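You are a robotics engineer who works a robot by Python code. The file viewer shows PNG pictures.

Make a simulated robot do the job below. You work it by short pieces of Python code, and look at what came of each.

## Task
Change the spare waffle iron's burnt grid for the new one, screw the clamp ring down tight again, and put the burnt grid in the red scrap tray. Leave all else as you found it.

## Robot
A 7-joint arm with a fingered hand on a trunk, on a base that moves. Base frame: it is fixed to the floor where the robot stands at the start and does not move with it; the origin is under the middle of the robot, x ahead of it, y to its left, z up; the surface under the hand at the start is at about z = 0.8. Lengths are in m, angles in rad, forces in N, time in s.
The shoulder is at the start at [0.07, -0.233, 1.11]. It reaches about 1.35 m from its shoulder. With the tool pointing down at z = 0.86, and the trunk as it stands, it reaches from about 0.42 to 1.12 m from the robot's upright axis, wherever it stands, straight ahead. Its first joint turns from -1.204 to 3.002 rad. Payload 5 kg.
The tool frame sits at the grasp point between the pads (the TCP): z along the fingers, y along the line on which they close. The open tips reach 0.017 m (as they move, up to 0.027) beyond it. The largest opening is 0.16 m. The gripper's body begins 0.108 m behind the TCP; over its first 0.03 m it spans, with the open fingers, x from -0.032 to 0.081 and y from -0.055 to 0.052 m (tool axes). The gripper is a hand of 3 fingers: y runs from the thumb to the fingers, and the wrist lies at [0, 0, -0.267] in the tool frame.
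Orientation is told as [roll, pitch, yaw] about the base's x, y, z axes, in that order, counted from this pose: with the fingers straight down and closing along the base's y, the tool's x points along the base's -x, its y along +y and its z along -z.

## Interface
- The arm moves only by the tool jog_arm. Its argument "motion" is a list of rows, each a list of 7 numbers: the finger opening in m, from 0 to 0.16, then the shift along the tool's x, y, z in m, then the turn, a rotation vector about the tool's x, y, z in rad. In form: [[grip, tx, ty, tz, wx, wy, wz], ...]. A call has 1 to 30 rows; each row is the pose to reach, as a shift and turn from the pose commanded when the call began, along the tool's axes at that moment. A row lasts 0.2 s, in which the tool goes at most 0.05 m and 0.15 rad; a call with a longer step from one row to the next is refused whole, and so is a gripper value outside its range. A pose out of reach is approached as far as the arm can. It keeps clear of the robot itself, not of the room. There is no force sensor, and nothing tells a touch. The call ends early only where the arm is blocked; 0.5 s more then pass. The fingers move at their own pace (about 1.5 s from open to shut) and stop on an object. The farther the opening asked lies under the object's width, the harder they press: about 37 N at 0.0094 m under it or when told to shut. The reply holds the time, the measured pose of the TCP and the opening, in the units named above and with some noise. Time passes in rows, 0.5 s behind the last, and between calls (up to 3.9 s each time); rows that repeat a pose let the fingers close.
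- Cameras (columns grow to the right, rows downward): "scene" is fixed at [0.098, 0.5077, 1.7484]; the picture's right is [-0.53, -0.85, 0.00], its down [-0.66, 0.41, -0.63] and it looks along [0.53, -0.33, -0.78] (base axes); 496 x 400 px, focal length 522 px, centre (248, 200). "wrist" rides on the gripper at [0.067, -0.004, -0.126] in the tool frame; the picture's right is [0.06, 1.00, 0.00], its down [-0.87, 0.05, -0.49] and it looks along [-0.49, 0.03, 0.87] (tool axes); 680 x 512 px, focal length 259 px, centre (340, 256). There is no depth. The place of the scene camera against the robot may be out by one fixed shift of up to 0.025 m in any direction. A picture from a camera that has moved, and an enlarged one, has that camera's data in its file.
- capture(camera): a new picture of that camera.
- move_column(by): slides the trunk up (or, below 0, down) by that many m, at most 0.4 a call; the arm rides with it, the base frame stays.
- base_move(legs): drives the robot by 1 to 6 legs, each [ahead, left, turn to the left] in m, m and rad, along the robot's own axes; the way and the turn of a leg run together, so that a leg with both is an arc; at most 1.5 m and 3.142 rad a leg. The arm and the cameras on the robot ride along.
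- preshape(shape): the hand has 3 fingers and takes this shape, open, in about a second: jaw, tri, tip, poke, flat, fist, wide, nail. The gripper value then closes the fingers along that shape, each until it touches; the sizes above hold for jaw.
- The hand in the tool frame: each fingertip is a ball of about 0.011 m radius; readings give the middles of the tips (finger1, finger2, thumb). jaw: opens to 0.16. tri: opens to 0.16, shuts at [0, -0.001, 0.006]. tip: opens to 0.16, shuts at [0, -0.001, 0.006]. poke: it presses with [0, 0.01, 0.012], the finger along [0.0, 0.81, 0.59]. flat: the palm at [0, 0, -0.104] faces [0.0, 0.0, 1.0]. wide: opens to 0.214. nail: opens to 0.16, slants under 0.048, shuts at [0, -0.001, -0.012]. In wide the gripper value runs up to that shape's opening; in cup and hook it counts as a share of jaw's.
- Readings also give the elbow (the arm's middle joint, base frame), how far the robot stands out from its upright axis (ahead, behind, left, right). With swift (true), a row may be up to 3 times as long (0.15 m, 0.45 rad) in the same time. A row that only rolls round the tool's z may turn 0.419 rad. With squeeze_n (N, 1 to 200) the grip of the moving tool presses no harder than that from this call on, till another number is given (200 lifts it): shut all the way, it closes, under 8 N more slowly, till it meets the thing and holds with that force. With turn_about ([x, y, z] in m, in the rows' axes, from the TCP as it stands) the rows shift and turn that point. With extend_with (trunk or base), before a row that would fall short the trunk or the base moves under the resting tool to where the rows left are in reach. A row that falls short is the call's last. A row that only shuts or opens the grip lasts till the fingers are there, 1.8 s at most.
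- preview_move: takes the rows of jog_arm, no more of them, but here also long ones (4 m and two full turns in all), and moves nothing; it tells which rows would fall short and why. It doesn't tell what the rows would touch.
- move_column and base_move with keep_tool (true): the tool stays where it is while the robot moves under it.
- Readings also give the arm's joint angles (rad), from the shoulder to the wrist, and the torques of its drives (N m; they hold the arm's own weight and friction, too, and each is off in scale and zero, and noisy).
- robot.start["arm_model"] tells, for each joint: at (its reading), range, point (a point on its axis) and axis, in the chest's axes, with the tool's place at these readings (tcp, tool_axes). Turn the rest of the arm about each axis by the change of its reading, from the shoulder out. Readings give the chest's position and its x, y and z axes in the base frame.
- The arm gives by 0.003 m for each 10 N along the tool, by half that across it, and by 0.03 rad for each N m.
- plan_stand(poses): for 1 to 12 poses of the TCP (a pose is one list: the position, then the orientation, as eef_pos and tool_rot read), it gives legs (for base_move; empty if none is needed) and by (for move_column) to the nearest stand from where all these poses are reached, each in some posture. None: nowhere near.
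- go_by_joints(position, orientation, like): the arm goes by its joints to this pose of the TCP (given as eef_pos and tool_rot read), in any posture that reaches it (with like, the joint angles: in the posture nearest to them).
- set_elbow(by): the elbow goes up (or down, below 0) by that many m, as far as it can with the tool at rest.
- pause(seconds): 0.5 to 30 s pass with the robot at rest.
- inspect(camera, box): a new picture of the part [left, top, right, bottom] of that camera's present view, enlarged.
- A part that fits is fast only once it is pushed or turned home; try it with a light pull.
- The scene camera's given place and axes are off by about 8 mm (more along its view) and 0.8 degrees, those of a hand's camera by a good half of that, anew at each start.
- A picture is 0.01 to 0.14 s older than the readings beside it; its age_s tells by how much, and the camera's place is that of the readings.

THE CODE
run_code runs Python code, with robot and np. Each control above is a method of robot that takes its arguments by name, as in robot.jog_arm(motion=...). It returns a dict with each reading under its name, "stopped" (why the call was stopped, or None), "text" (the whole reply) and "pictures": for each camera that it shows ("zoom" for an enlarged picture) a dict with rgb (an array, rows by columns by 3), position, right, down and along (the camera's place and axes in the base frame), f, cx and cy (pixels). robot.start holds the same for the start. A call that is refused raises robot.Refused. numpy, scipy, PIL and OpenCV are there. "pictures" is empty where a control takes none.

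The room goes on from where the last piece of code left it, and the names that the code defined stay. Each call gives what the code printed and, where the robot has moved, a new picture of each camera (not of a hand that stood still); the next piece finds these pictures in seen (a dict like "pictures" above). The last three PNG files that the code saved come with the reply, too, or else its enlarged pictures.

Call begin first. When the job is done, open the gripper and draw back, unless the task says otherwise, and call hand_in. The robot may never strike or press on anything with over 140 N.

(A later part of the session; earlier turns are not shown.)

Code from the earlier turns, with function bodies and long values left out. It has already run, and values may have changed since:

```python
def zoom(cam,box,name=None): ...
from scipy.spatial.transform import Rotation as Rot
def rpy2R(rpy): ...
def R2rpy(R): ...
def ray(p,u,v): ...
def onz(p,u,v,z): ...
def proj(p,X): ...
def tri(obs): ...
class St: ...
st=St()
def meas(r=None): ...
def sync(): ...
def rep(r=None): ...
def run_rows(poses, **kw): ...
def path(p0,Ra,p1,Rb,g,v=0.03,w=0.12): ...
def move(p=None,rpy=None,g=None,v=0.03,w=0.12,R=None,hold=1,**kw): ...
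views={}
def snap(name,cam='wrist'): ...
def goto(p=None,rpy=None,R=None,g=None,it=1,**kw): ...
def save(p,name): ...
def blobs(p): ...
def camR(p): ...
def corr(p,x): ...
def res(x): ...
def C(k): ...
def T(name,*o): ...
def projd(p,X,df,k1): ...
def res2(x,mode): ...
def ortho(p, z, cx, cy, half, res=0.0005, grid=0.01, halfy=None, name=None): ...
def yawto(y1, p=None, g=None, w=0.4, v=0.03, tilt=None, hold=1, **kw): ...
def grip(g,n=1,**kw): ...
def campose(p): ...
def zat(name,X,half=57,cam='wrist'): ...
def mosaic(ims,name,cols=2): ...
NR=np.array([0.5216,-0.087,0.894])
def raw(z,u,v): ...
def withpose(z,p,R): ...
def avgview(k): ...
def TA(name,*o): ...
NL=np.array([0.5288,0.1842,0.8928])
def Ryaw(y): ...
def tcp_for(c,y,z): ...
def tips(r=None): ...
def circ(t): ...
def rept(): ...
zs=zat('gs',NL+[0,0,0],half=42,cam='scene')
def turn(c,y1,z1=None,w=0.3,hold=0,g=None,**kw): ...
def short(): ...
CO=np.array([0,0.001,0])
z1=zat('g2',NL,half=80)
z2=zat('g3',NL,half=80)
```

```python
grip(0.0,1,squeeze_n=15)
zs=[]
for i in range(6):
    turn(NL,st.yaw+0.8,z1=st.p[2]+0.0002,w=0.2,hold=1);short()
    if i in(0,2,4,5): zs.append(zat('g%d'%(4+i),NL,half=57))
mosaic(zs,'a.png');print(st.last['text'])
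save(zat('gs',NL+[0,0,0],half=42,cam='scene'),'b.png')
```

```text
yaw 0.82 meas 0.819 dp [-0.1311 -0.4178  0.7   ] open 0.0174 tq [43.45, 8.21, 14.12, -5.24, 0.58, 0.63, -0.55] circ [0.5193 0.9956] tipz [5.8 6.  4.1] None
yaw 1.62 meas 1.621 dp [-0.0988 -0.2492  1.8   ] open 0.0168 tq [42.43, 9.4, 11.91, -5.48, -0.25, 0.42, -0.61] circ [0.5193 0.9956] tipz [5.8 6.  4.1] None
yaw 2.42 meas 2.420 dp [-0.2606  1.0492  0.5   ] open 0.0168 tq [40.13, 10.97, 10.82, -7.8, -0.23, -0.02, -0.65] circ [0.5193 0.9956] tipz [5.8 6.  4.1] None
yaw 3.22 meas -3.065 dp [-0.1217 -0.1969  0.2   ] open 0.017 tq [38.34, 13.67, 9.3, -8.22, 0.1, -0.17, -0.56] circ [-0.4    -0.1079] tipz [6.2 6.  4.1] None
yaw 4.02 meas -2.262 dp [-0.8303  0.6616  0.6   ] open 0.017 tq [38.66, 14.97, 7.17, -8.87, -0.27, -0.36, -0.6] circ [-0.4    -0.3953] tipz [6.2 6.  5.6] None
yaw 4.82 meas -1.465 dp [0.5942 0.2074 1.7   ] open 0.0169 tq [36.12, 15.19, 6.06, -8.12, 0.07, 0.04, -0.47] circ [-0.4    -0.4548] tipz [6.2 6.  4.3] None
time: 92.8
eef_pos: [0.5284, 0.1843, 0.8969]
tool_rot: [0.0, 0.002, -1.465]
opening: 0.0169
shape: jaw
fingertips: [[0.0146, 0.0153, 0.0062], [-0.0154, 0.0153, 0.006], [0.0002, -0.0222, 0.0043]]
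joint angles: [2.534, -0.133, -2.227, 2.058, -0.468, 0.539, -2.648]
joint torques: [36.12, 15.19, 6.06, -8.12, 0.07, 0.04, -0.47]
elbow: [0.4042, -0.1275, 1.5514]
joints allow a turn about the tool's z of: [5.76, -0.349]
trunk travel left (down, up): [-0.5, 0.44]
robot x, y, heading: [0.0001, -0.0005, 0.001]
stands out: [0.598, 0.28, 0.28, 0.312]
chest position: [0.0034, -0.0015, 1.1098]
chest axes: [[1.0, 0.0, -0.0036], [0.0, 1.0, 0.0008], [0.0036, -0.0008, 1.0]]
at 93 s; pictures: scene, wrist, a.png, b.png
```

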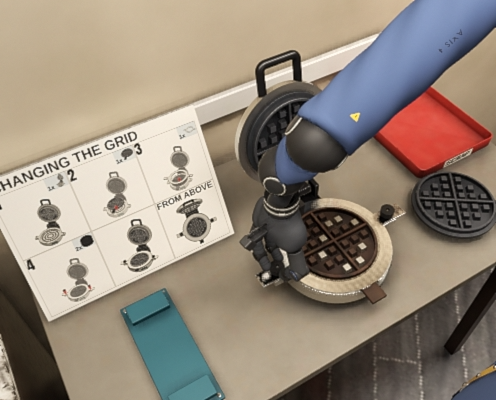

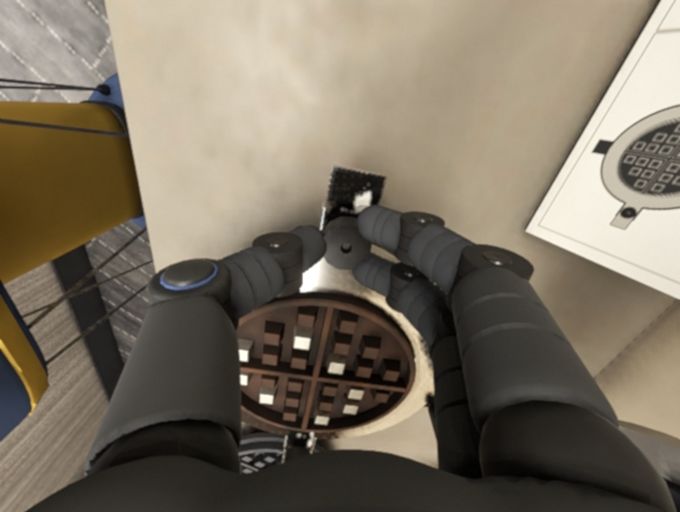

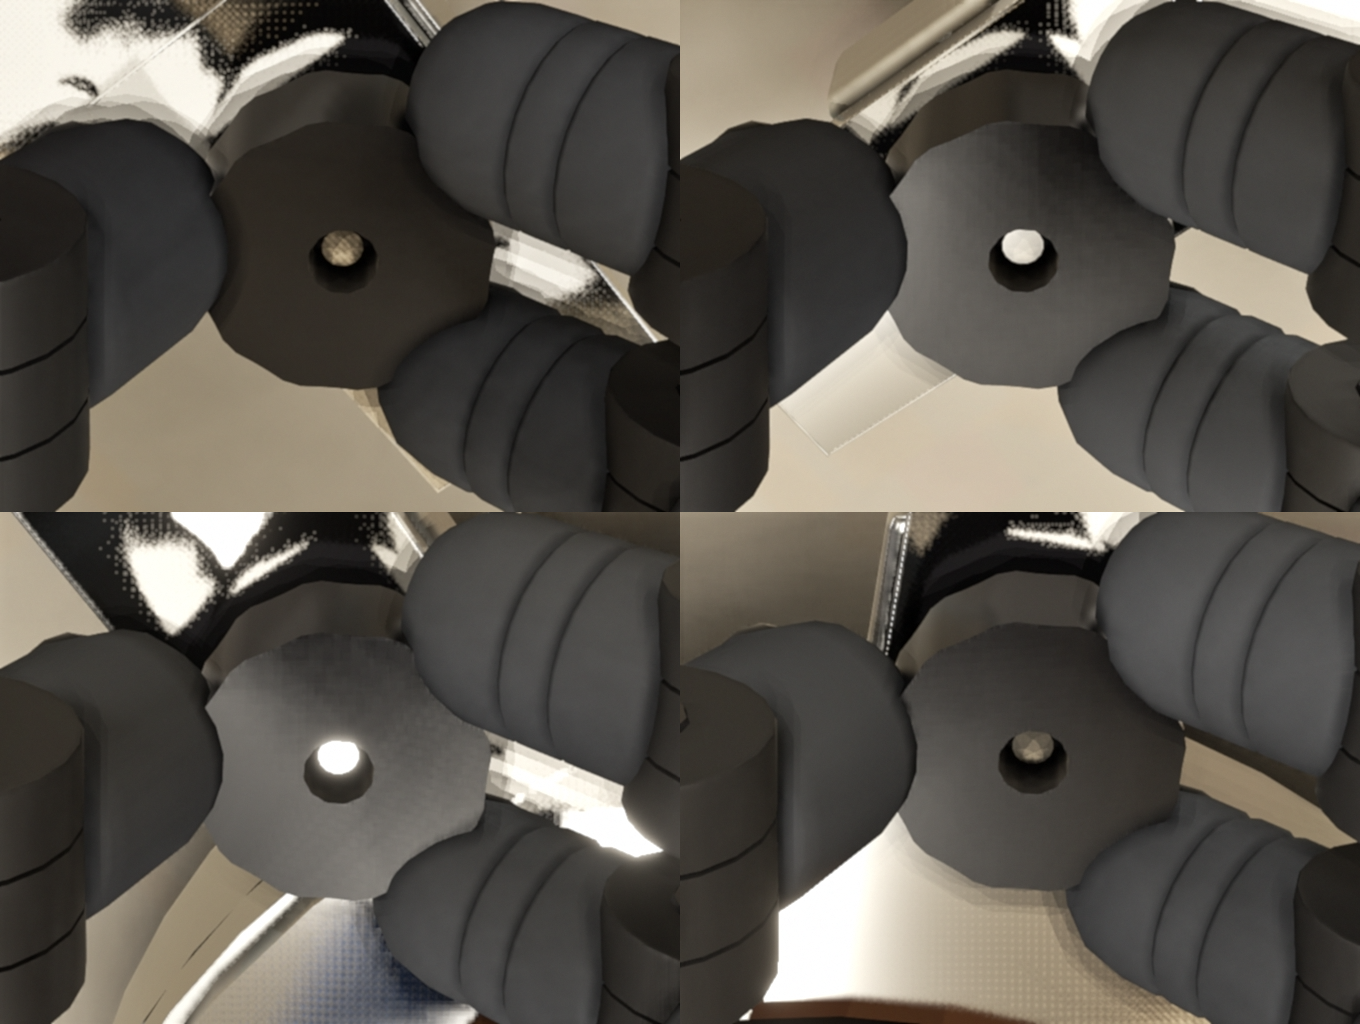

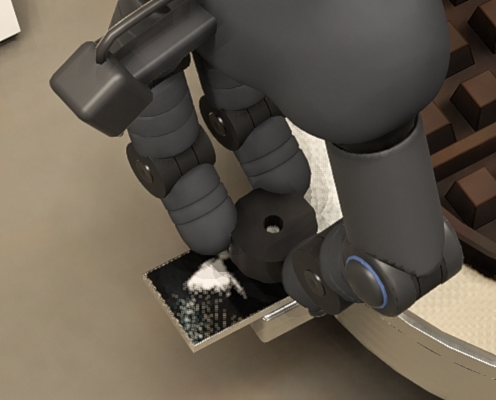

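```python
z0=st.p[2];print(z0)
a=zat('t0',NL,half=57);a2=zat('gs',NL,half=42,cam='scene')
move(st.p+[0,0,0.0035],v=0.002,hold=2);short()
b=zat('t1',NL,half=57);b2=zat('gs',NL,half=42,cam='scene')
mosaic([a,b],'a.png');mosaic([a2,b2],'b.png')
```

```text
0.8951999999999999
yaw 4.82 meas -1.465 dp [-0.7058 -0.5926 -2.2   ] open 0.0168 tq [39.86, 17.96, 7.7, -10.99, -0.05, -0.25, -0.61] circ [-0.4    -0.4548] tipz [6.2 6.  4.3] None
at 94 s; pictures: scene, wrist, a.png, b.png
```

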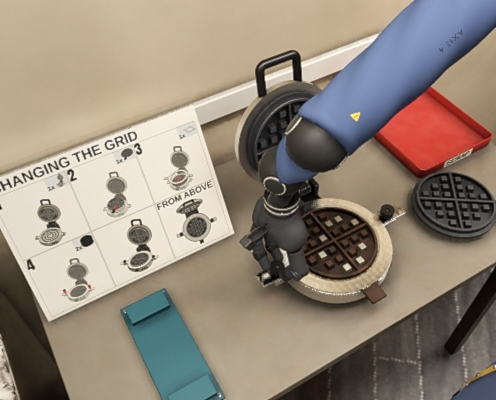

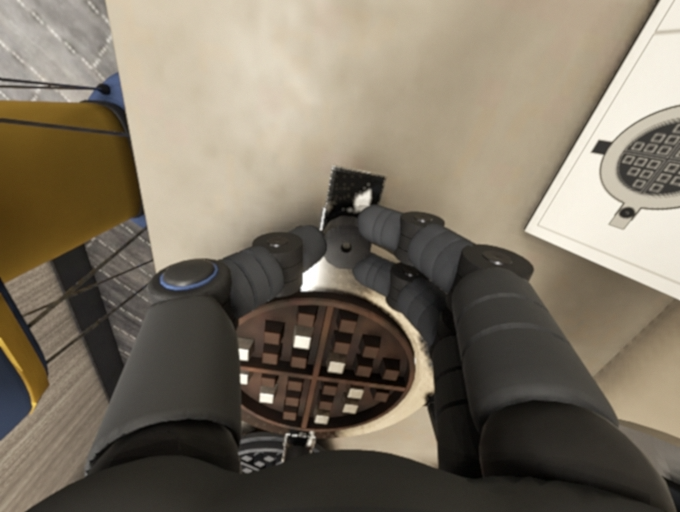

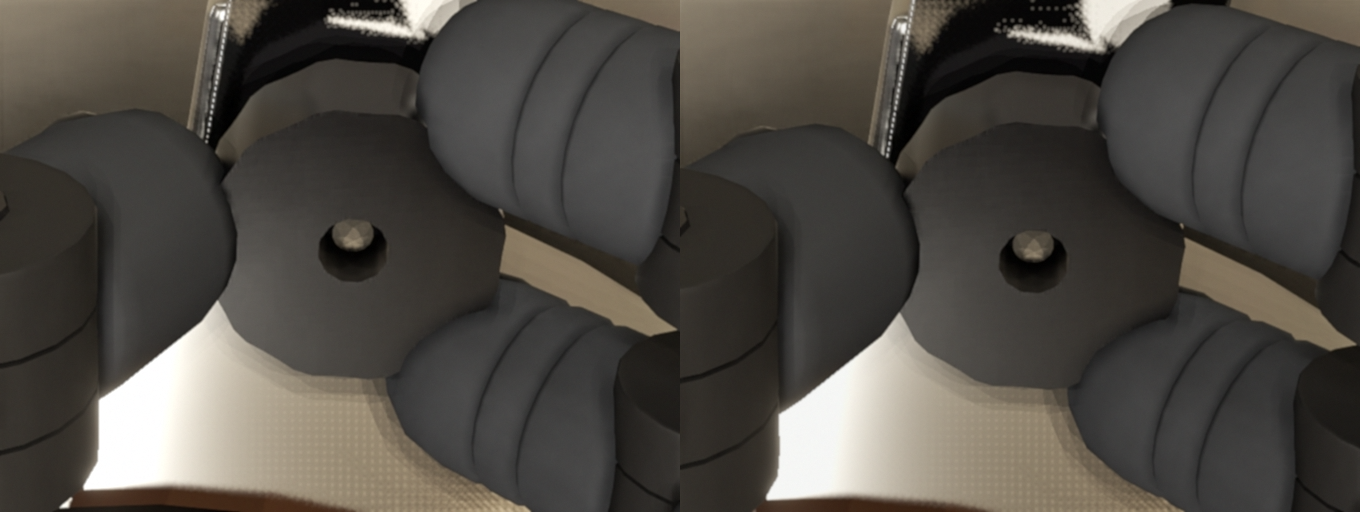

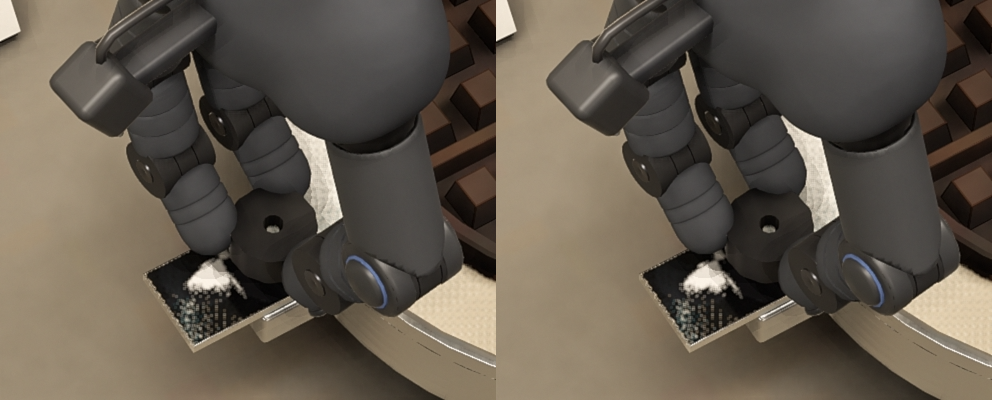

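```python
def stroke(c,z,y0,y1,dz,sq=15,parts=3,w=0.25):
    grip(0.045)
    turn(c,y0,z1=z,w=0.38,hold=1)
    grip(0.0,squeeze_n=sq);grip(0.0,1);short()
    for i in range(parts):
        turn(c,y0+(y1-y0)*(i+1)/parts,z1=z+dz*(i+1)/parts,w=w,hold=1);short()
        if st.last['stopped']: break
def pulltest(d=0.003):
    move(st.p+[0,0,d],v=0.002,hold=2);short()
move(st.p-[0,0,0.002],v=0.002)
stroke(NL,0.8962,-0.7,4.8,0.0022,parts=5)
a=zat('t0',NL,half=57);a2=zat('gs',NL,half=42,cam='scene')
pulltest()
b=zat('t1',NL,half=57);b2=zat('gs',NL,half=42,cam='scene')
mosaic([a,b],'a.png');mosaic([a2,b2],'b.png')
```

```text
yaw -0.70 meas -0.704 dp [-1.2558 -0.1352  1.5   ] open 0.018 tq [45.54, 7.42, 15.62, -5.68, 0.36, -0.27, -0.61] circ [0.1126 1.1434] tipz [6.4 5.4 4.2] None
yaw 0.40 meas 0.398 dp [ 0.3106  1.1211 -0.24  ] open 0.018 tq [44.21, 7.01, 15.92, -5.64, 0.87, 0.49, -0.65] circ [0.3245 0.6762] tipz [5.7 4.2 4.2] None
yaw 1.50 meas 1.499 dp [0.4025 0.5707 0.02  ] open 0.0178 tq [43.49, 9.68, 14.65, -5.38, 0.69, 0.7, -0.63] circ [0.3161 1.0939] tipz [5.7 4.2 5.4] None
yaw 2.60 meas 2.596 dp [ 0.2845  1.0431 -0.22  ] open 0.0165 tq [42.34, 12.23, 11.29, -8.13, -0.23, 0.11, -0.69] circ [0.1537 1.1578] tipz [5.7 6.2 5.4] None
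yaw 3.70 meas -2.586 dp [-0.6702 -0.1481 -0.56  ] open 0.0163 tq [40.63, 14.94, 9.82, -9.4, -0.21, -0.33, -0.67] circ [0.1537 1.1578] tipz [5.7 6.2 5.4] None
yaw 4.80 meas -1.483 dp [-0.4038 -0.6125  0.4   ] open 0.0165 tq [38.03, 16.88, 7.56, -11.17, 0.25, -0.85, -0.63] circ [0.731  0.9308] tipz [5.7 6.4 5.4] None
yaw 4.80 meas -1.488 dp [-0.8038 -1.1125 -2.6   ] open 0.0162 tq [40.09, 18.62, 8.37, -11.25, 0.09, -0.42, -0.57] circ [0.2039 1.138 ] tipz [5.7 5.4 5.4] None
at 110 s; pictures: scene, wrist, a.png, b.png
```

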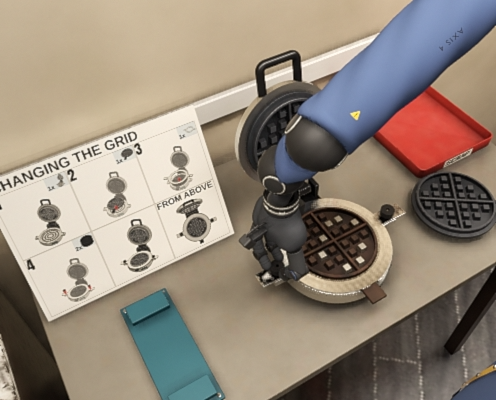

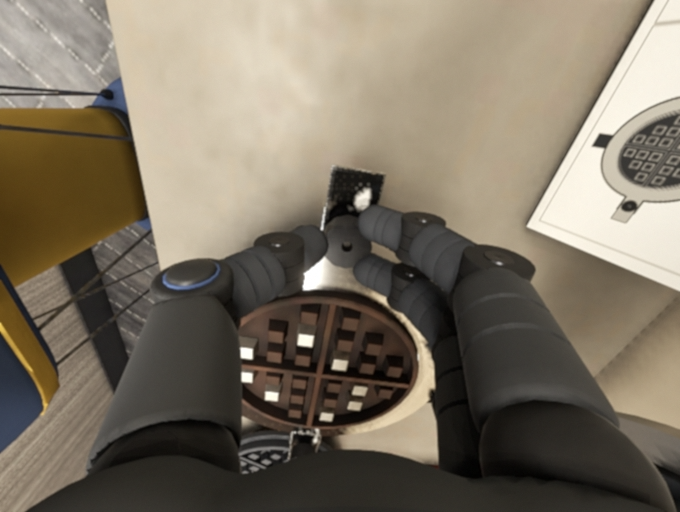

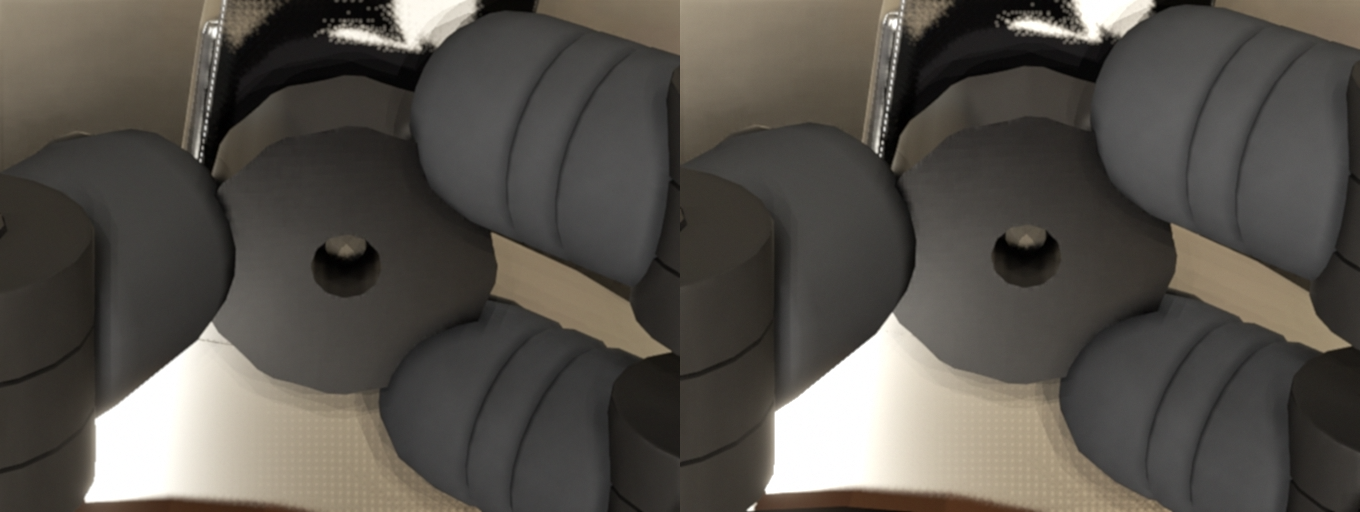

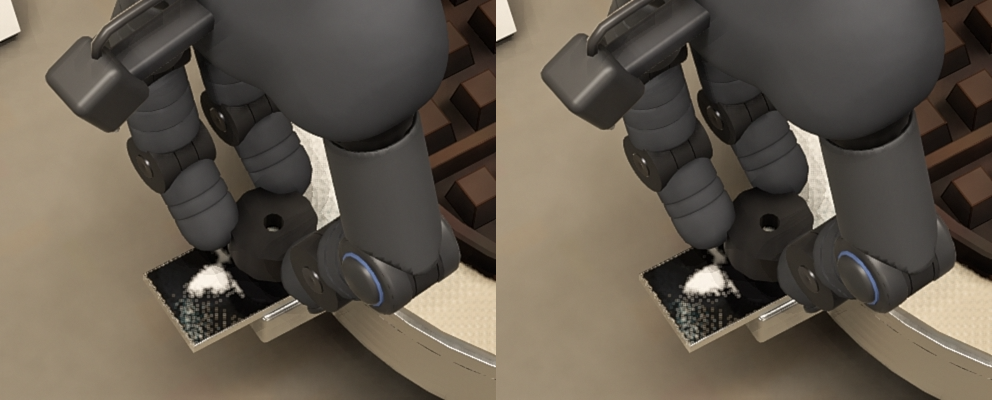

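```python
zc=0.8962
for k in range(2):
    move(st.p-[0,0,0.003],v=0.002)
    zc+=0.0017
    stroke(NL,zc,-0.7,4.8,0.0018,parts=3)
    pulltest(0.0035)
    if st.last['eef_pos'][2]-st.p[2]>-0.0012: print('free?');break
b=zat('t1',NL,half=57);b2=zat('gs',NL,half=42,cam='scene')
save(b,'a.png');save(b2,'b.png');print(zc,st.p)
```

```text
yaw -0.70 meas -0.703 dp [0.2442 0.3648 0.    ] open 0.0181 tq [45.39, 7.08, 15.57, -5.66, 0.21, -0.04, -0.57] circ [-0.5442 -0.0298] tipz [6.1 5.2 4.4] None
yaw 1.13 meas 1.135 dp [ 0.4942 -0.5764 -0.4   ] open 0.0181 tq [42.85, 9.45, 12.6, -5.97, -0.39, 0.39, -0.51] circ [-0.5442 -0.0298] tipz [6.1 5.2 4.4] None
yaw 2.97 meas 2.964 dp [ 0.526  -0.1847  0.4   ] open 0.0175 tq [42.21, 13.3, 11.29, -8.0, -0.14, -0.07, -0.66] circ [-0.5442 -0.0298] tipz [6.1 5.2 4.4] None
yaw 4.80 meas -1.485 dp [-0.3038  0.4875 -0.2   ] open 0.0166 tq [37.88, 17.45, 7.05, -9.71, -0.11, -0.24, -0.6] circ [-0.9475 -0.4462] tipz [6.1 6.8 4.3] None
yaw 4.80 meas -1.487 dp [-0.3038 -0.6125 -2.5   ] open 0.0156 tq [41.6, 19.96, 9.07, -11.71, 0.03, -0.08, -0.57] circ [-0.9475 -0.4462] tipz [6.1 6.8 4.3] None
yaw -0.70 meas -0.700 dp [ 0.7442 -1.2352  1.7   ] open 0.0175 tq [44.63, 5.35, 16.15, -6.9, 1.2, -0.78, -0.57] circ [1.0545 2.2139] tipz [6.1 5.7 4. ] None
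yaw 1.13 meas 1.132 dp [ 1.5942 -0.0764  1.7   ] open 0.0175 tq [42.67, 7.35, 14.29, -3.6, 0.42, 1.3, -0.45] circ [1.2204 1.6243] tipz [6.  5.9 4. ] None
yaw 2.97 meas 2.971 dp [-1.074   1.7153  0.6   ] open 0.0175 tq [40.85, 13.36, 9.57, -8.32, -0.73, -0.43, -0.5] circ [1.2204 1.6243] tipz [6.  5.9 4. ] None
yaw 4.80 meas -1.486 dp [-0.8038 -1.6125  0.3   ] open 0.0175 tq [36.9, 15.29, 7.42, -10.41, 0.68, -0.97, -0.53] circ [1.2639 1.0344] tipz [6.  5.9 4.1] None
yaw 4.80 meas -1.488 dp [-0.7038 -1.2125 -2.    ] open 0.0178 tq [40.7, 19.29, 9.12, -12.62, 0.58, -0.89, -0.7] circ [1.2639 1.0344] tipz [6.  5.9 4.1] None
0.8996000000000001 [0.5278 0.1841 0.9049]
at 140 s; pictures: scene, wrist, a.png, b.png
```

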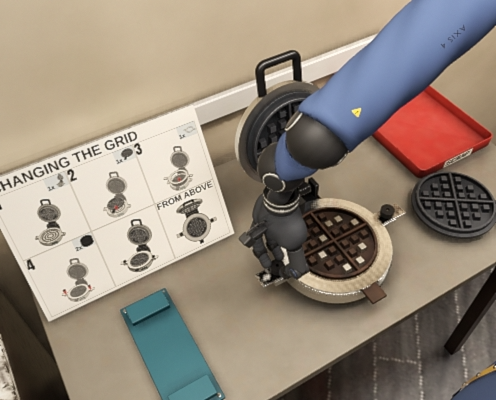

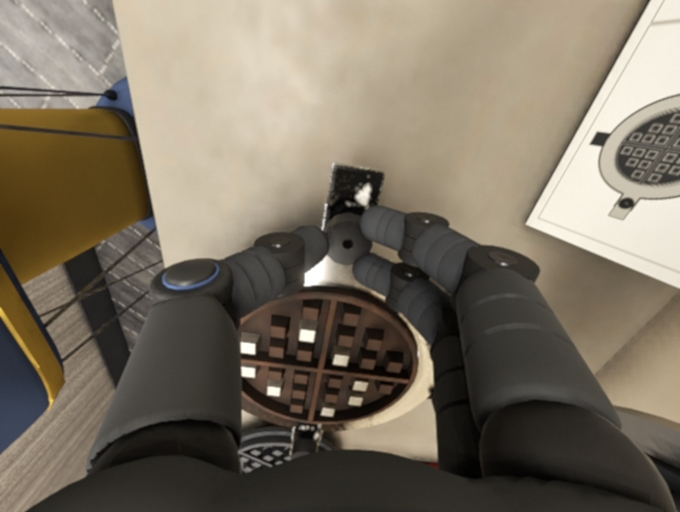

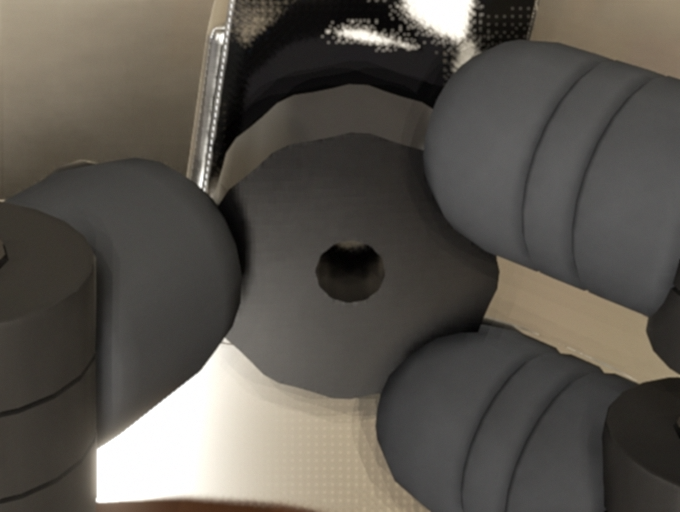

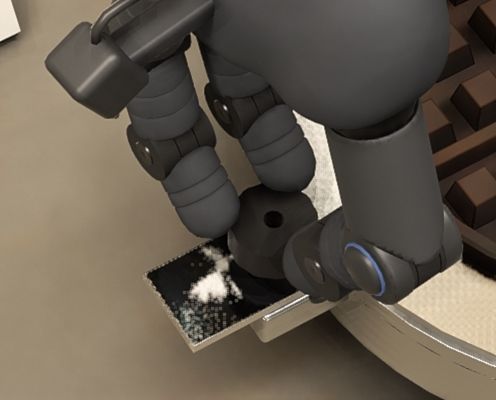

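```python
zc=0.8985;nstL=4
for k in range(2):
    move(st.p-[0,0,0.0025],v=0.002)
    stroke(NL,zc,-0.7,4.8,0.0014,parts=2);nstL+=1
    zc+=0.0013
    pulltest(0.0035)
    if st.last['eef_pos'][2]-st.p[2]>-0.0012: print('free?');break
b=zat('t1',NL+[0,0,0.006],half=57);b2=zat('gs',NL,half=42,cam='scene')
save(b,'a.png');save(b2,'b.png');print(zc,st.p,nstL)
```

```text
yaw -0.70 meas -0.705 dp [-0.6558 -0.5352 -0.1   ] open 0.0161 tq [46.38, 6.57, 15.71, -7.39, 0.38, -0.83, -0.62] circ [0.0098 1.8762] tipz [5.5 5.8 5.5] None
yaw 2.05 meas 2.054 dp [1.6126 1.1389 1.4   ] open 0.0161 tq [42.32, 10.15, 13.59, -4.47, 0.27, 1.34, -0.44] circ [-0.0573  1.8495] tipz [5.7 5.8 5.5] None
yaw 4.80 meas -1.483 dp [ 0.1962 -0.8125  1.4   ] open 0.0161 tq [36.93, 16.61, 5.69, -9.42, -0.58, -0.38, -0.54] circ [-0.0573  1.8495] tipz [5.7 5.8 5.5] None
yaw 4.80 meas -1.490 dp [-0.8038  0.8875  0.7   ] open 0.0158 tq [36.52, 16.26, 6.7, -10.42, -0.16, -0.71, -0.62] circ [0.577  2.1025] tipz [5.5 5.8 5.5] None
free?
0.8997999999999999 [0.5278 0.1841 0.9034] 5
at 154 s; pictures: scene, wrist, a.png, b.png
```

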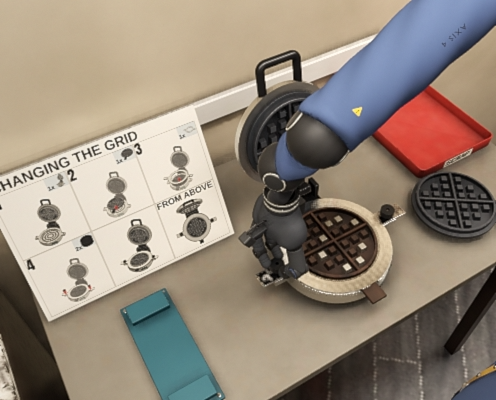

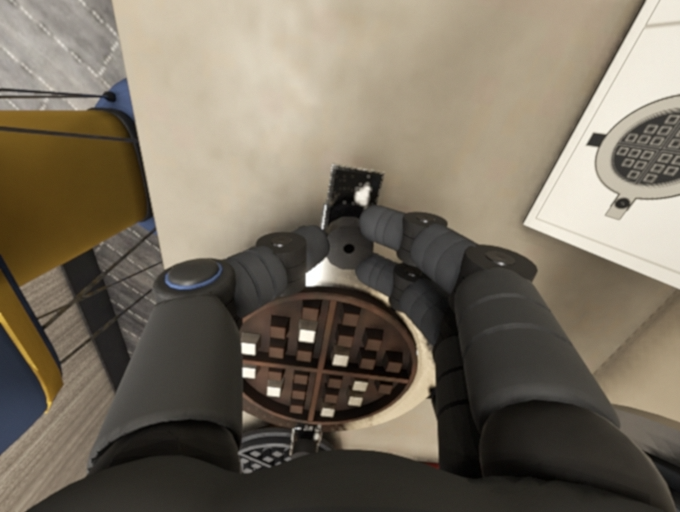

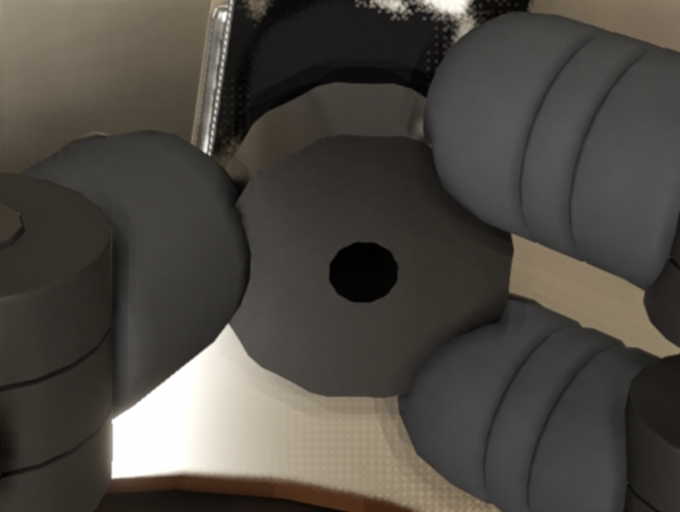

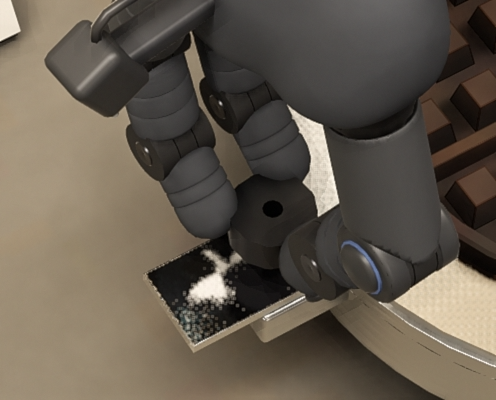

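```python
move(st.p+[0,0,0.012],v=0.003);short()
move(st.p+[0,0,0.03],v=0.01);short()
b2=zat('gs',NL+[0,0,0.01],half=42,cam='scene');save(b2,'a.png')
views['holdL']=zat('holdL',st.p,half=57)
yawto(np.pi,[0.42,0.24,0.94])
b=zat('studL0',[NL[0],NL[1],0.88],half=57);save(b,'b.png')
b2=zat('gs',NL+[0,0,-0.01],half=42,cam='scene');save(b2,'c.png')
```

```text
yaw 4.80 meas -1.490 dp [-0.4038 -1.0125  2.    ] open 0.0152 tq [35.66, 15.12, 6.5, -9.45, 0.34, -0.25, -0.59] circ [0.0012 3.0223] tipz [5.5 6.  4.7] None
yaw 4.80 meas -1.490 dp [ 0.2962 -1.3125  0.2   ] open 0.0152 tq [35.12, 15.79, 6.95, -9.79, 0.26, -0.2, -0.64] circ [0.0012 3.0223] tipz [5.5 6.  4.7] None
at 160 s; pictures: scene, wrist, a.png, b.png, c.png
```

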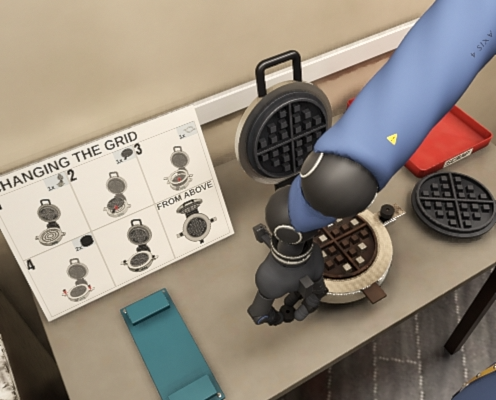

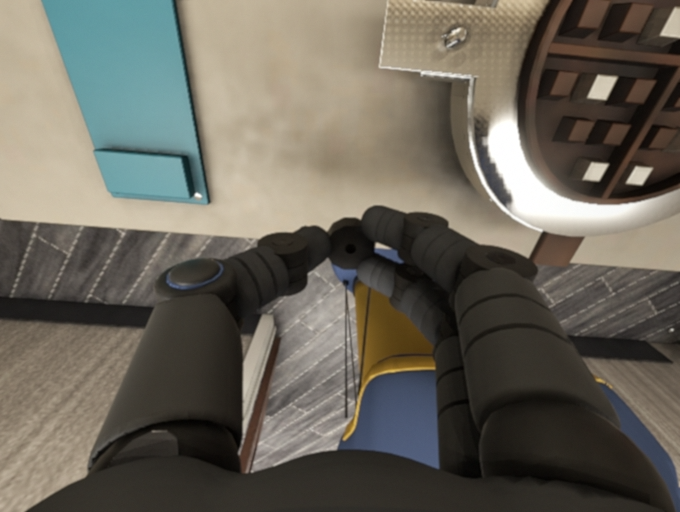

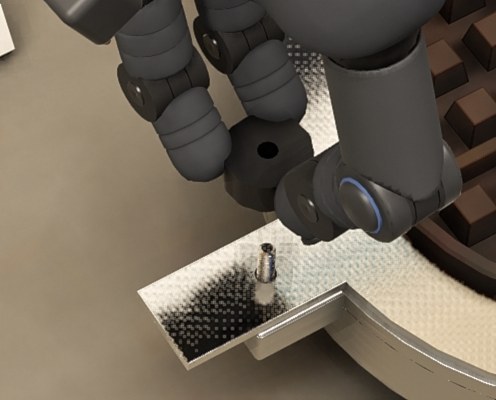

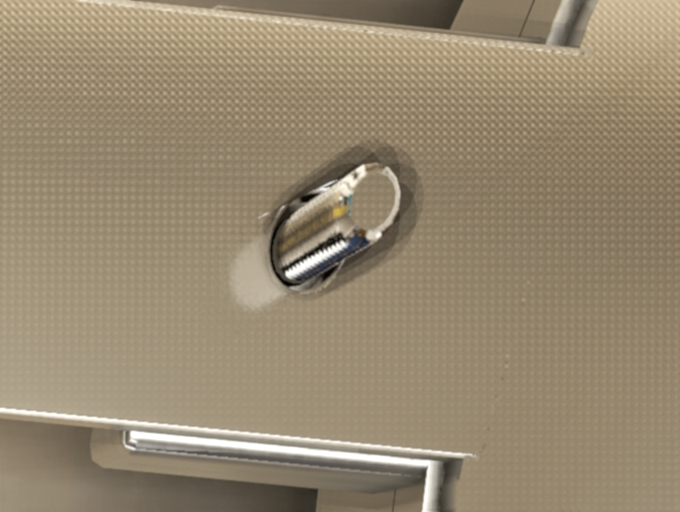

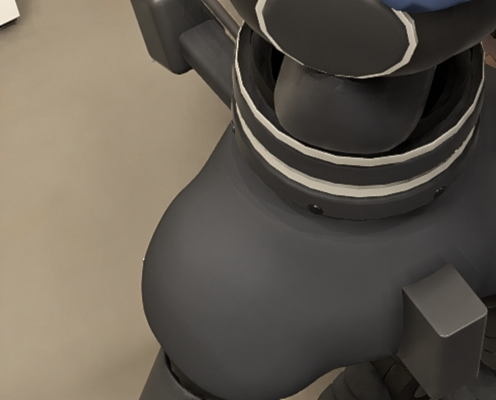

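```python
move([0.42,0.24,0.835],v=0.015,hold=2);short()
for z in np.arange(0.828,0.812,-0.0015):
    move([0.42,0.24,z],hold=1);print('%.4f'%z,end=' ');short()
    if st.last['eef_pos'][2]-z>0.0026: break
save(zat('pl',st.p,half=57),'a.png')
```

```text
yaw 3.14 meas -3.140 dp [-0.5  0.8  1.3] open 0.0155 tq [36.86, 16.51, 10.3, -5.77, 0.35, -0.33, -0.63] circ [0.0008 3.076 ] tipz [5.5 6.  4.4] None
0.8280 yaw 3.14 meas -3.140 dp [0.8 1.3 1.4] open 0.0155 tq [36.82, 15.92, 10.5, -5.39, 0.15, -0.23, -0.64] circ [0.0008 3.076 ] tipz [5.5 6.  4.4] None
0.8265 yaw 3.14 meas -3.140 dp [ 0.4  1.6 -0.7] open 0.0155 tq [36.55, 16.19, 11.08, -5.68, 0.33, -0.23, -0.64] circ [0.0008 3.076 ] tipz [5.5 6.  4.4] None
0.8250 yaw 3.14 meas -3.140 dp [0.1 2.5 0.3] open 0.0155 tq [36.07, 15.84, 10.04, -5.84, 0.23, -0.32, -0.53] circ [0.0008 3.076 ] tipz [5.5 6.  4.4] None
0.8235 yaw 3.14 meas -3.140 dp [-0.6  1.8  0.1] open 0.0155 tq [36.99, 15.75, 10.88, -5.6, 0.27, -0.27, -0.62] circ [0.0008 3.076 ] tipz [5.5 6.  4.4] None
0.8220 yaw 3.14 meas -3.140 dp [1.1 1.1 1.2] open 0.0155 tq [37.43, 15.34, 10.75, -6.32, 0.32, -0.25, -0.67] circ [0.0008 3.076 ] tipz [5.5 6.  4.4] None
0.8205 yaw 3.14 meas -3.140 dp [-0.7  1.1  0.5] open 0.0155 tq [36.11, 15.05, 9.95, -5.68, 0.25, -0.24, -0.69] circ [0.0008 3.076 ] tipz [5.5 6.  4.4] None
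0.8190 yaw 3.14 meas -3.140 dp [-0.7  1.2  1.7] open 0.0158 tq [35.18, 14.61, 9.94, -5.45, 0.27, -0.34, -0.68] circ [0.1522 3.0167] tipz [5.5 6.1 4.4] None
0.8175 yaw 3.14 meas -3.140 dp [-0.9  0.9  4.7] open 0.0163 tq [35.0, 14.22, 8.13, -5.12, -0.22, -0.46, -0.73] circ [0.1522 3.0167] tipz [5.5 6.1 4.4] None
at 166 s; pictures: scene, wrist, a.png
```

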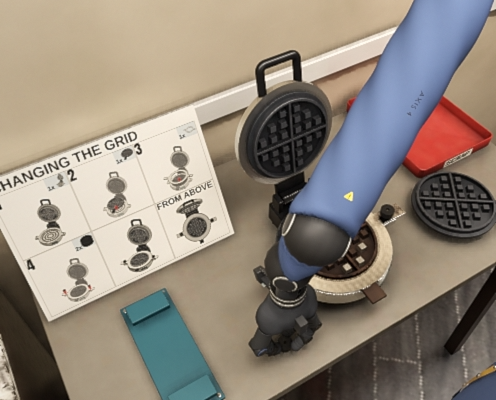

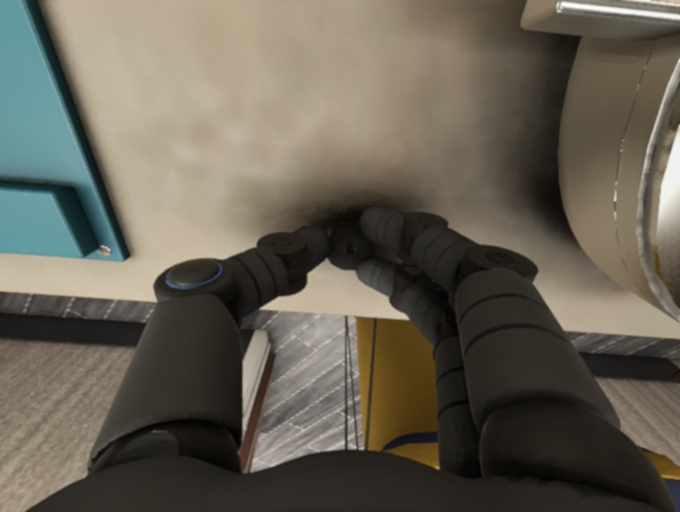

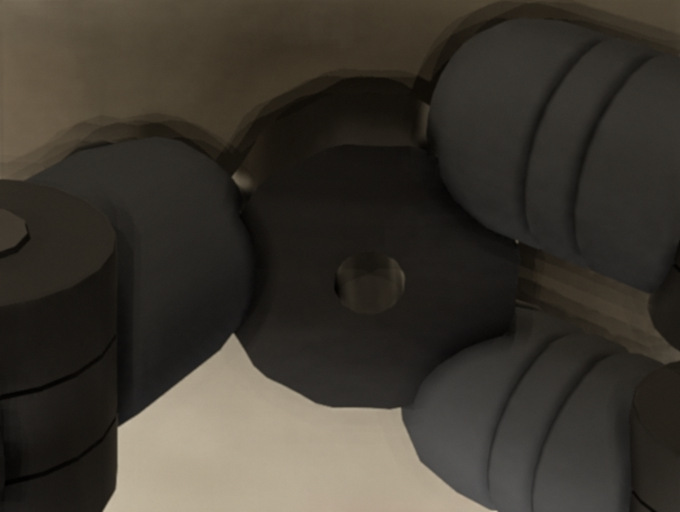

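```python
move([0.42,0.24,0.8195]);grip(0.045);move([0.42,0.24,0.86],v=0.01,hold=2)
a=zat('nutL_t0',[0.42,0.237,0.82]);
move([0.44,0.24,0.95]);b=zat('nutL_t1',[0.42,0.237,0.82],cam='wrist')
move([0.48,0.0,0.96]);move([NR[0],NR[1],0.95]);move([NR[0],NR[1],0.925],v=0.015)
zs=[]
for i,y in enumerate([1.5*np.pi,np.pi,0.5*np.pi,0]):
    yawto(y,hold=3);z=zat('nr%d'%i,NR);zs.append(z);rep()
mosaic([a,b],'a.png');mosaic(zs,'b.png')
```

```text
t 177.5 pos [ 0.5213 -0.0883  0.9268] rot [-0.005  0.002 -1.572] open 0.0453 stop None | cmd [ 0.5216 -0.087   0.925 ] [ 0.      0.     -1.5708]
   q [ 2.505  0.428 -2.246  2.36  -0.846  0.454 -2.904] tq [35.37 -4.91 10.36 -7.13  0.38 -0.28 -0.67]
t 179.1 pos [ 0.5211 -0.0881  0.9263] rot [-0.002 -0.002  3.137] open 0.0453 stop None | cmd [ 0.5216 -0.087   0.925 ] [0.     0.     3.1416]
   q [ 2.426  0.478 -2.142  2.36  -0.96   0.44  -1.335] tq [37.35 -5.82 10.67 -6.42  0.19 -0.08 -0.69]
t 180.7 pos [ 0.5203 -0.0876  0.9246] rot [ 0.002 -0.001  1.569] open 0.0453 stop None | cmd [ 0.5216 -0.087   0.925 ] [0.     0.     1.5708]
   q [ 2.395  0.494 -2.101  2.36  -1.002  0.438  0.232] tq [36.73 -6.1  11.37 -6.95  0.31 -0.05 -0.67]
t 182.3 pos [ 0.5207 -0.0881  0.9242] rot [ 0.003  0.004 -0.001] open 0.0453 stop None | cmd [ 0.5216 -0.087   0.925 ] [0. 0. 0.]
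   q [ 2.356  0.513 -2.053  2.358 -1.052  0.435  1.792] tq [38.58 -6.   12.36 -6.24  0.36 -0.15 -0.7 ]
at 182 s; pictures: scene, wrist, a.png, b.png
```

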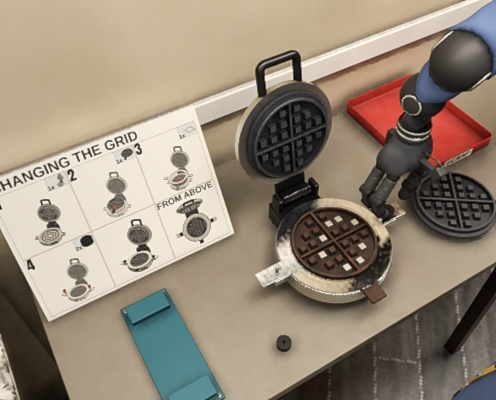

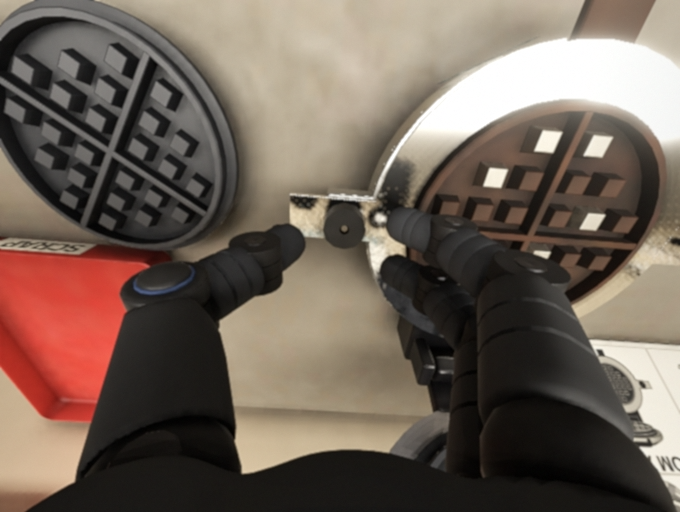

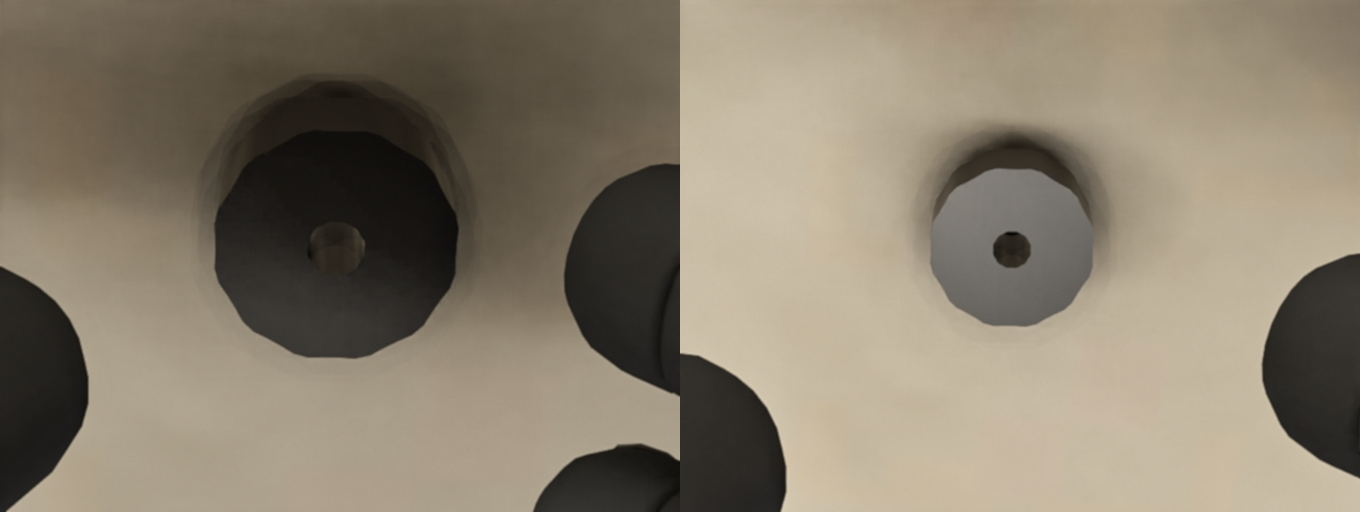

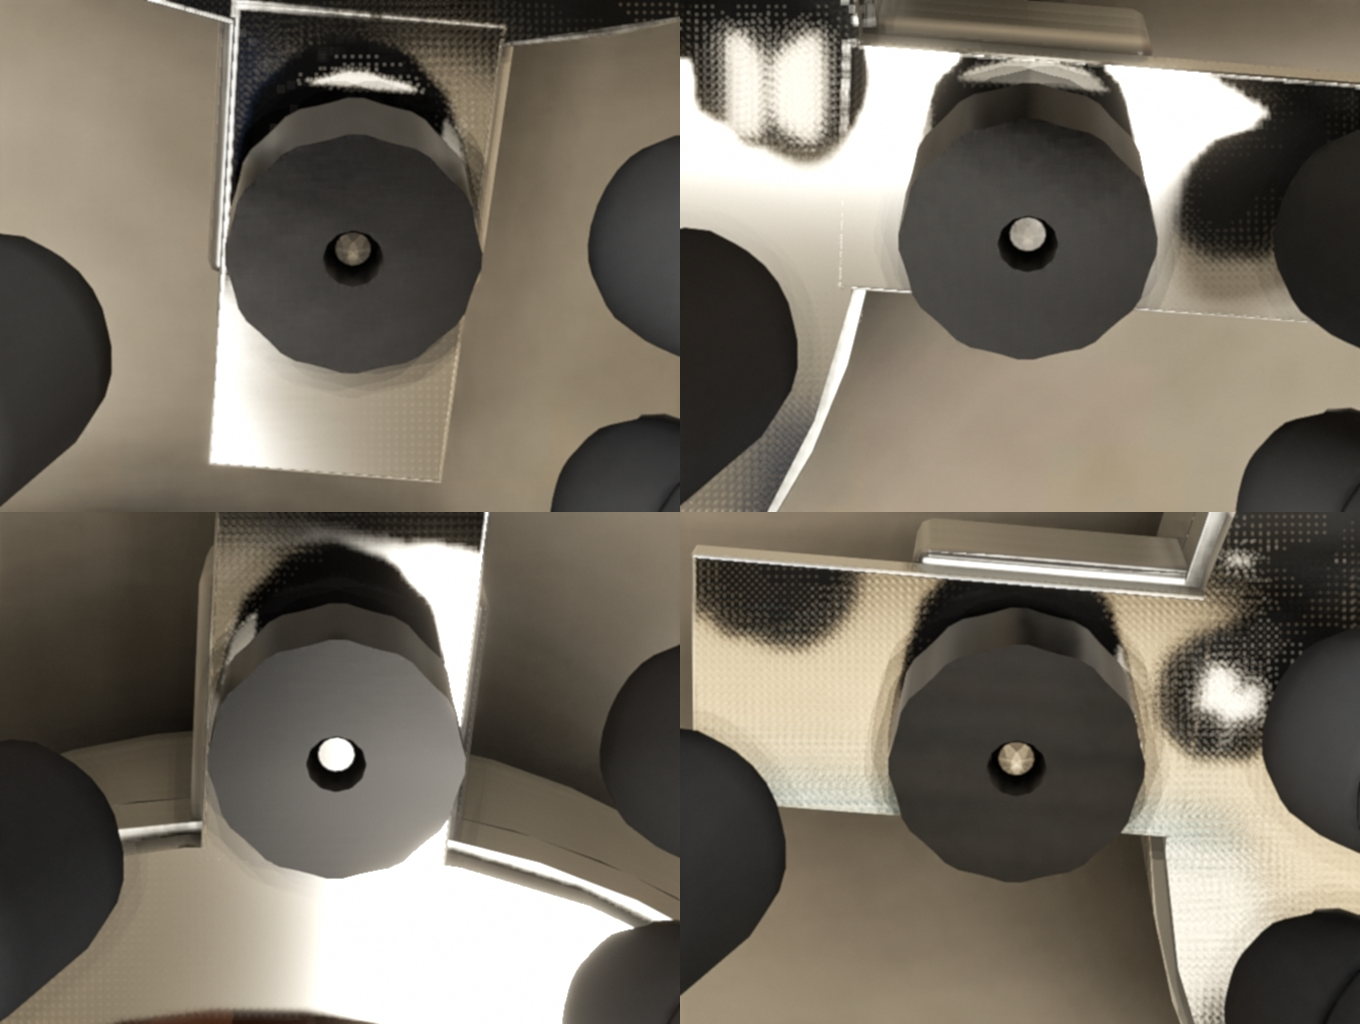

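```python
X=TA('nutR top',('nr0',353,258),('nr1',348,244),('nr2',336.5,252),('nr3',336.5,257))
TA('studR top',('nr0',352.5,248),('nr1',348,234),('nr2',336.5,242),('nr3',336,246))
TA('earR end front',('nr0',210,463),('nr3',14,46))
TA('earR root front',('nr0',234,9),('nr1',161,287),('nr2',446,352),('nr3',524,85))
TA('nutL on table',('nutL_t0',336.5,248),('nutL_t1',332,250));print(onz(avgview('nutL_t0'),336.5,248,0.8195),onz(avgview('nutL_t1'),332,250,0.8195))
for k,(u,v) in zip(['nr0','nr1','nr2','nr3'],[(353,258),(348,244),(336.5,252),(336.5,257)]):
    z=views[k];print(raw(z,u,v),'cmd',onz(withpose(z,*z['cmd']),u,v,0.8925))
NR=np.array([X[0],X[1],0.8925])
```

```text
nutR top [ 0.5226 -0.0875  0.8932] [-3.7 -0.8] [-1.8 -0.9] [-1.7  0.4] [-2.9  1.4]
studR top [ 0.5226 -0.0875  0.8902] [-3.7 -0.9] [-1.9 -0.8] [-1.4  0.1] [-2.7  1.7]
earR end front [ 0.5061 -0.1269  0.8741] [-1.7 -1.9] [-1.9  2.2]
earR root front [ 0.507  -0.0651  0.8732] [-4.6 -0.6] [ 4.9 -2.1] [-3.3  3.4] [ 1.3 -0.9]
nutL on table [0.4213 0.2381 0.8197] [-1.5  0.4] [ 1.  -0.3]
[0.4213 0.238  0.8195] [0.4211 0.2383 0.8195]
[346.1814 227.3268] cmd [ 0.5231 -0.0868  0.8925]
[344.3505 225.983 ] cmd [ 0.5227 -0.0872  0.8925]
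[341.411  227.3268] cmd [ 0.5233 -0.087   0.8925]
[344.4177 230.1656] cmd [ 0.5236 -0.0866  0.8925]
at 182 s; pictures: none, as the robot has not moved
```

```python
NR=np.array([0.5230,-0.0871,0.8928]);CO=np.array([0,0.002,0])
yawto(-0.9)
move(tcp_for(NR,-0.9,0.8935),v=0.008,hold=2);short()
grip(0.0,squeeze_n=5);grip(0.0,2);short()
a=zat('r0',NR,half=57);a2=zat('rs',NR,half=42,cam='scene')
grip(0.0,2,squeeze_n=20);short()
for i in range(4):
    turn(NR,st.yaw+0.05);short()
b=zat('r1',NR,half=57)
grip(0.0,1,squeeze_n=15)
turn(NR,2.0,z1=0.8942,w=0.25,hold=1);short()
c=zat('r2',NR,half=57)
turn(NR,4.55,z1=0.8948,w=0.25,hold=1);short()
d=zat('r3',NR,half=57)
mosaic([a,b,c,d],'a.png');mosaic([a2,zat('rs',NR,half=42,cam='scene')],'b.png');print(st.last['joint angles'])
```

```text
yaw -0.90 meas -0.901 dp [-1.1333 -1.3568 -0.2   ] open 0.0453 tq [39.49, -5.41, 12.92, -5.38, 0.32, -0.2, -0.64] circ [-0.8537  1.3426] tipz [6.1 5.9 5.2] None
yaw -0.90 meas -0.901 dp [-1.5333 -1.5568 -0.2   ] open 0.0173 tq [39.29, -6.4, 12.75, -6.15, 0.33, -0.66, -0.64] circ [-0.5915  1.6289] tipz [6.1 6.1 4.5] None
yaw -0.90 meas -0.902 dp [-1.6333 -1.6568 -0.6   ] open 0.0165 tq [40.22, -5.78, 13.83, -7.24, 0.62, -0.77, -0.64] circ [-0.3906  2.103 ] tipz [6.  6.  5.2] None
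yaw -0.85 meas -0.853 dp [-1.6974 -1.78   -0.4   ] open 0.0163 tq [40.44, -5.66, 13.72, -8.07, 0.69, -0.83, -0.49] circ [0.3485 2.413 ] tipz [6.2 6.  5.2] None
yaw -0.80 meas -0.811 dp [-0.7653 -0.6066  0.8   ] open 0.0162 tq [40.87, -5.66, 13.85, -6.6, 0.08, -0.63, -0.53] circ [0.3485 2.413 ] tipz [6.2 6.  5.2] None
yaw -0.75 meas -0.757 dp [-0.7367 -0.7366  0.8   ] open 0.0161 tq [40.59, -5.73, 13.03, -5.96, -0.06, -0.56, -0.67] circ [0.3485 2.413 ] tipz [6.2 6.  5.2] None
yaw -0.70 meas -0.702 dp [-0.7116 -0.5703  0.9   ] open 0.0161 tq [40.79, -5.95, 13.51, -7.1, 0.53, -1.07, -0.56] circ [0.3485 2.413 ] tipz [6.2 6.  5.2] None
yaw 2.00 meas 1.998 dp [ 0.2814  0.2677 -0.1   ] open 0.0163 tq [38.24, -5.37, 10.91, -4.91, -0.31, -0.13, -0.56] circ [0.1006 2.515 ] tipz [6.2 6.1 5.2] None
yaw 4.55 meas -1.735 dp [-1.5263 -0.3234  0.7   ] open 0.0169 tq [38.61, -5.19, 12.72, -8.26, 0.9, -0.87, -0.5] circ [0.1006 2.515 ] tipz [6.2 6.1 5.2] None
[2.409, 0.442, -2.201, 2.368, -0.906, 0.386, -2.737]
at 196 s; pictures: scene, wrist, a.png, b.png
```

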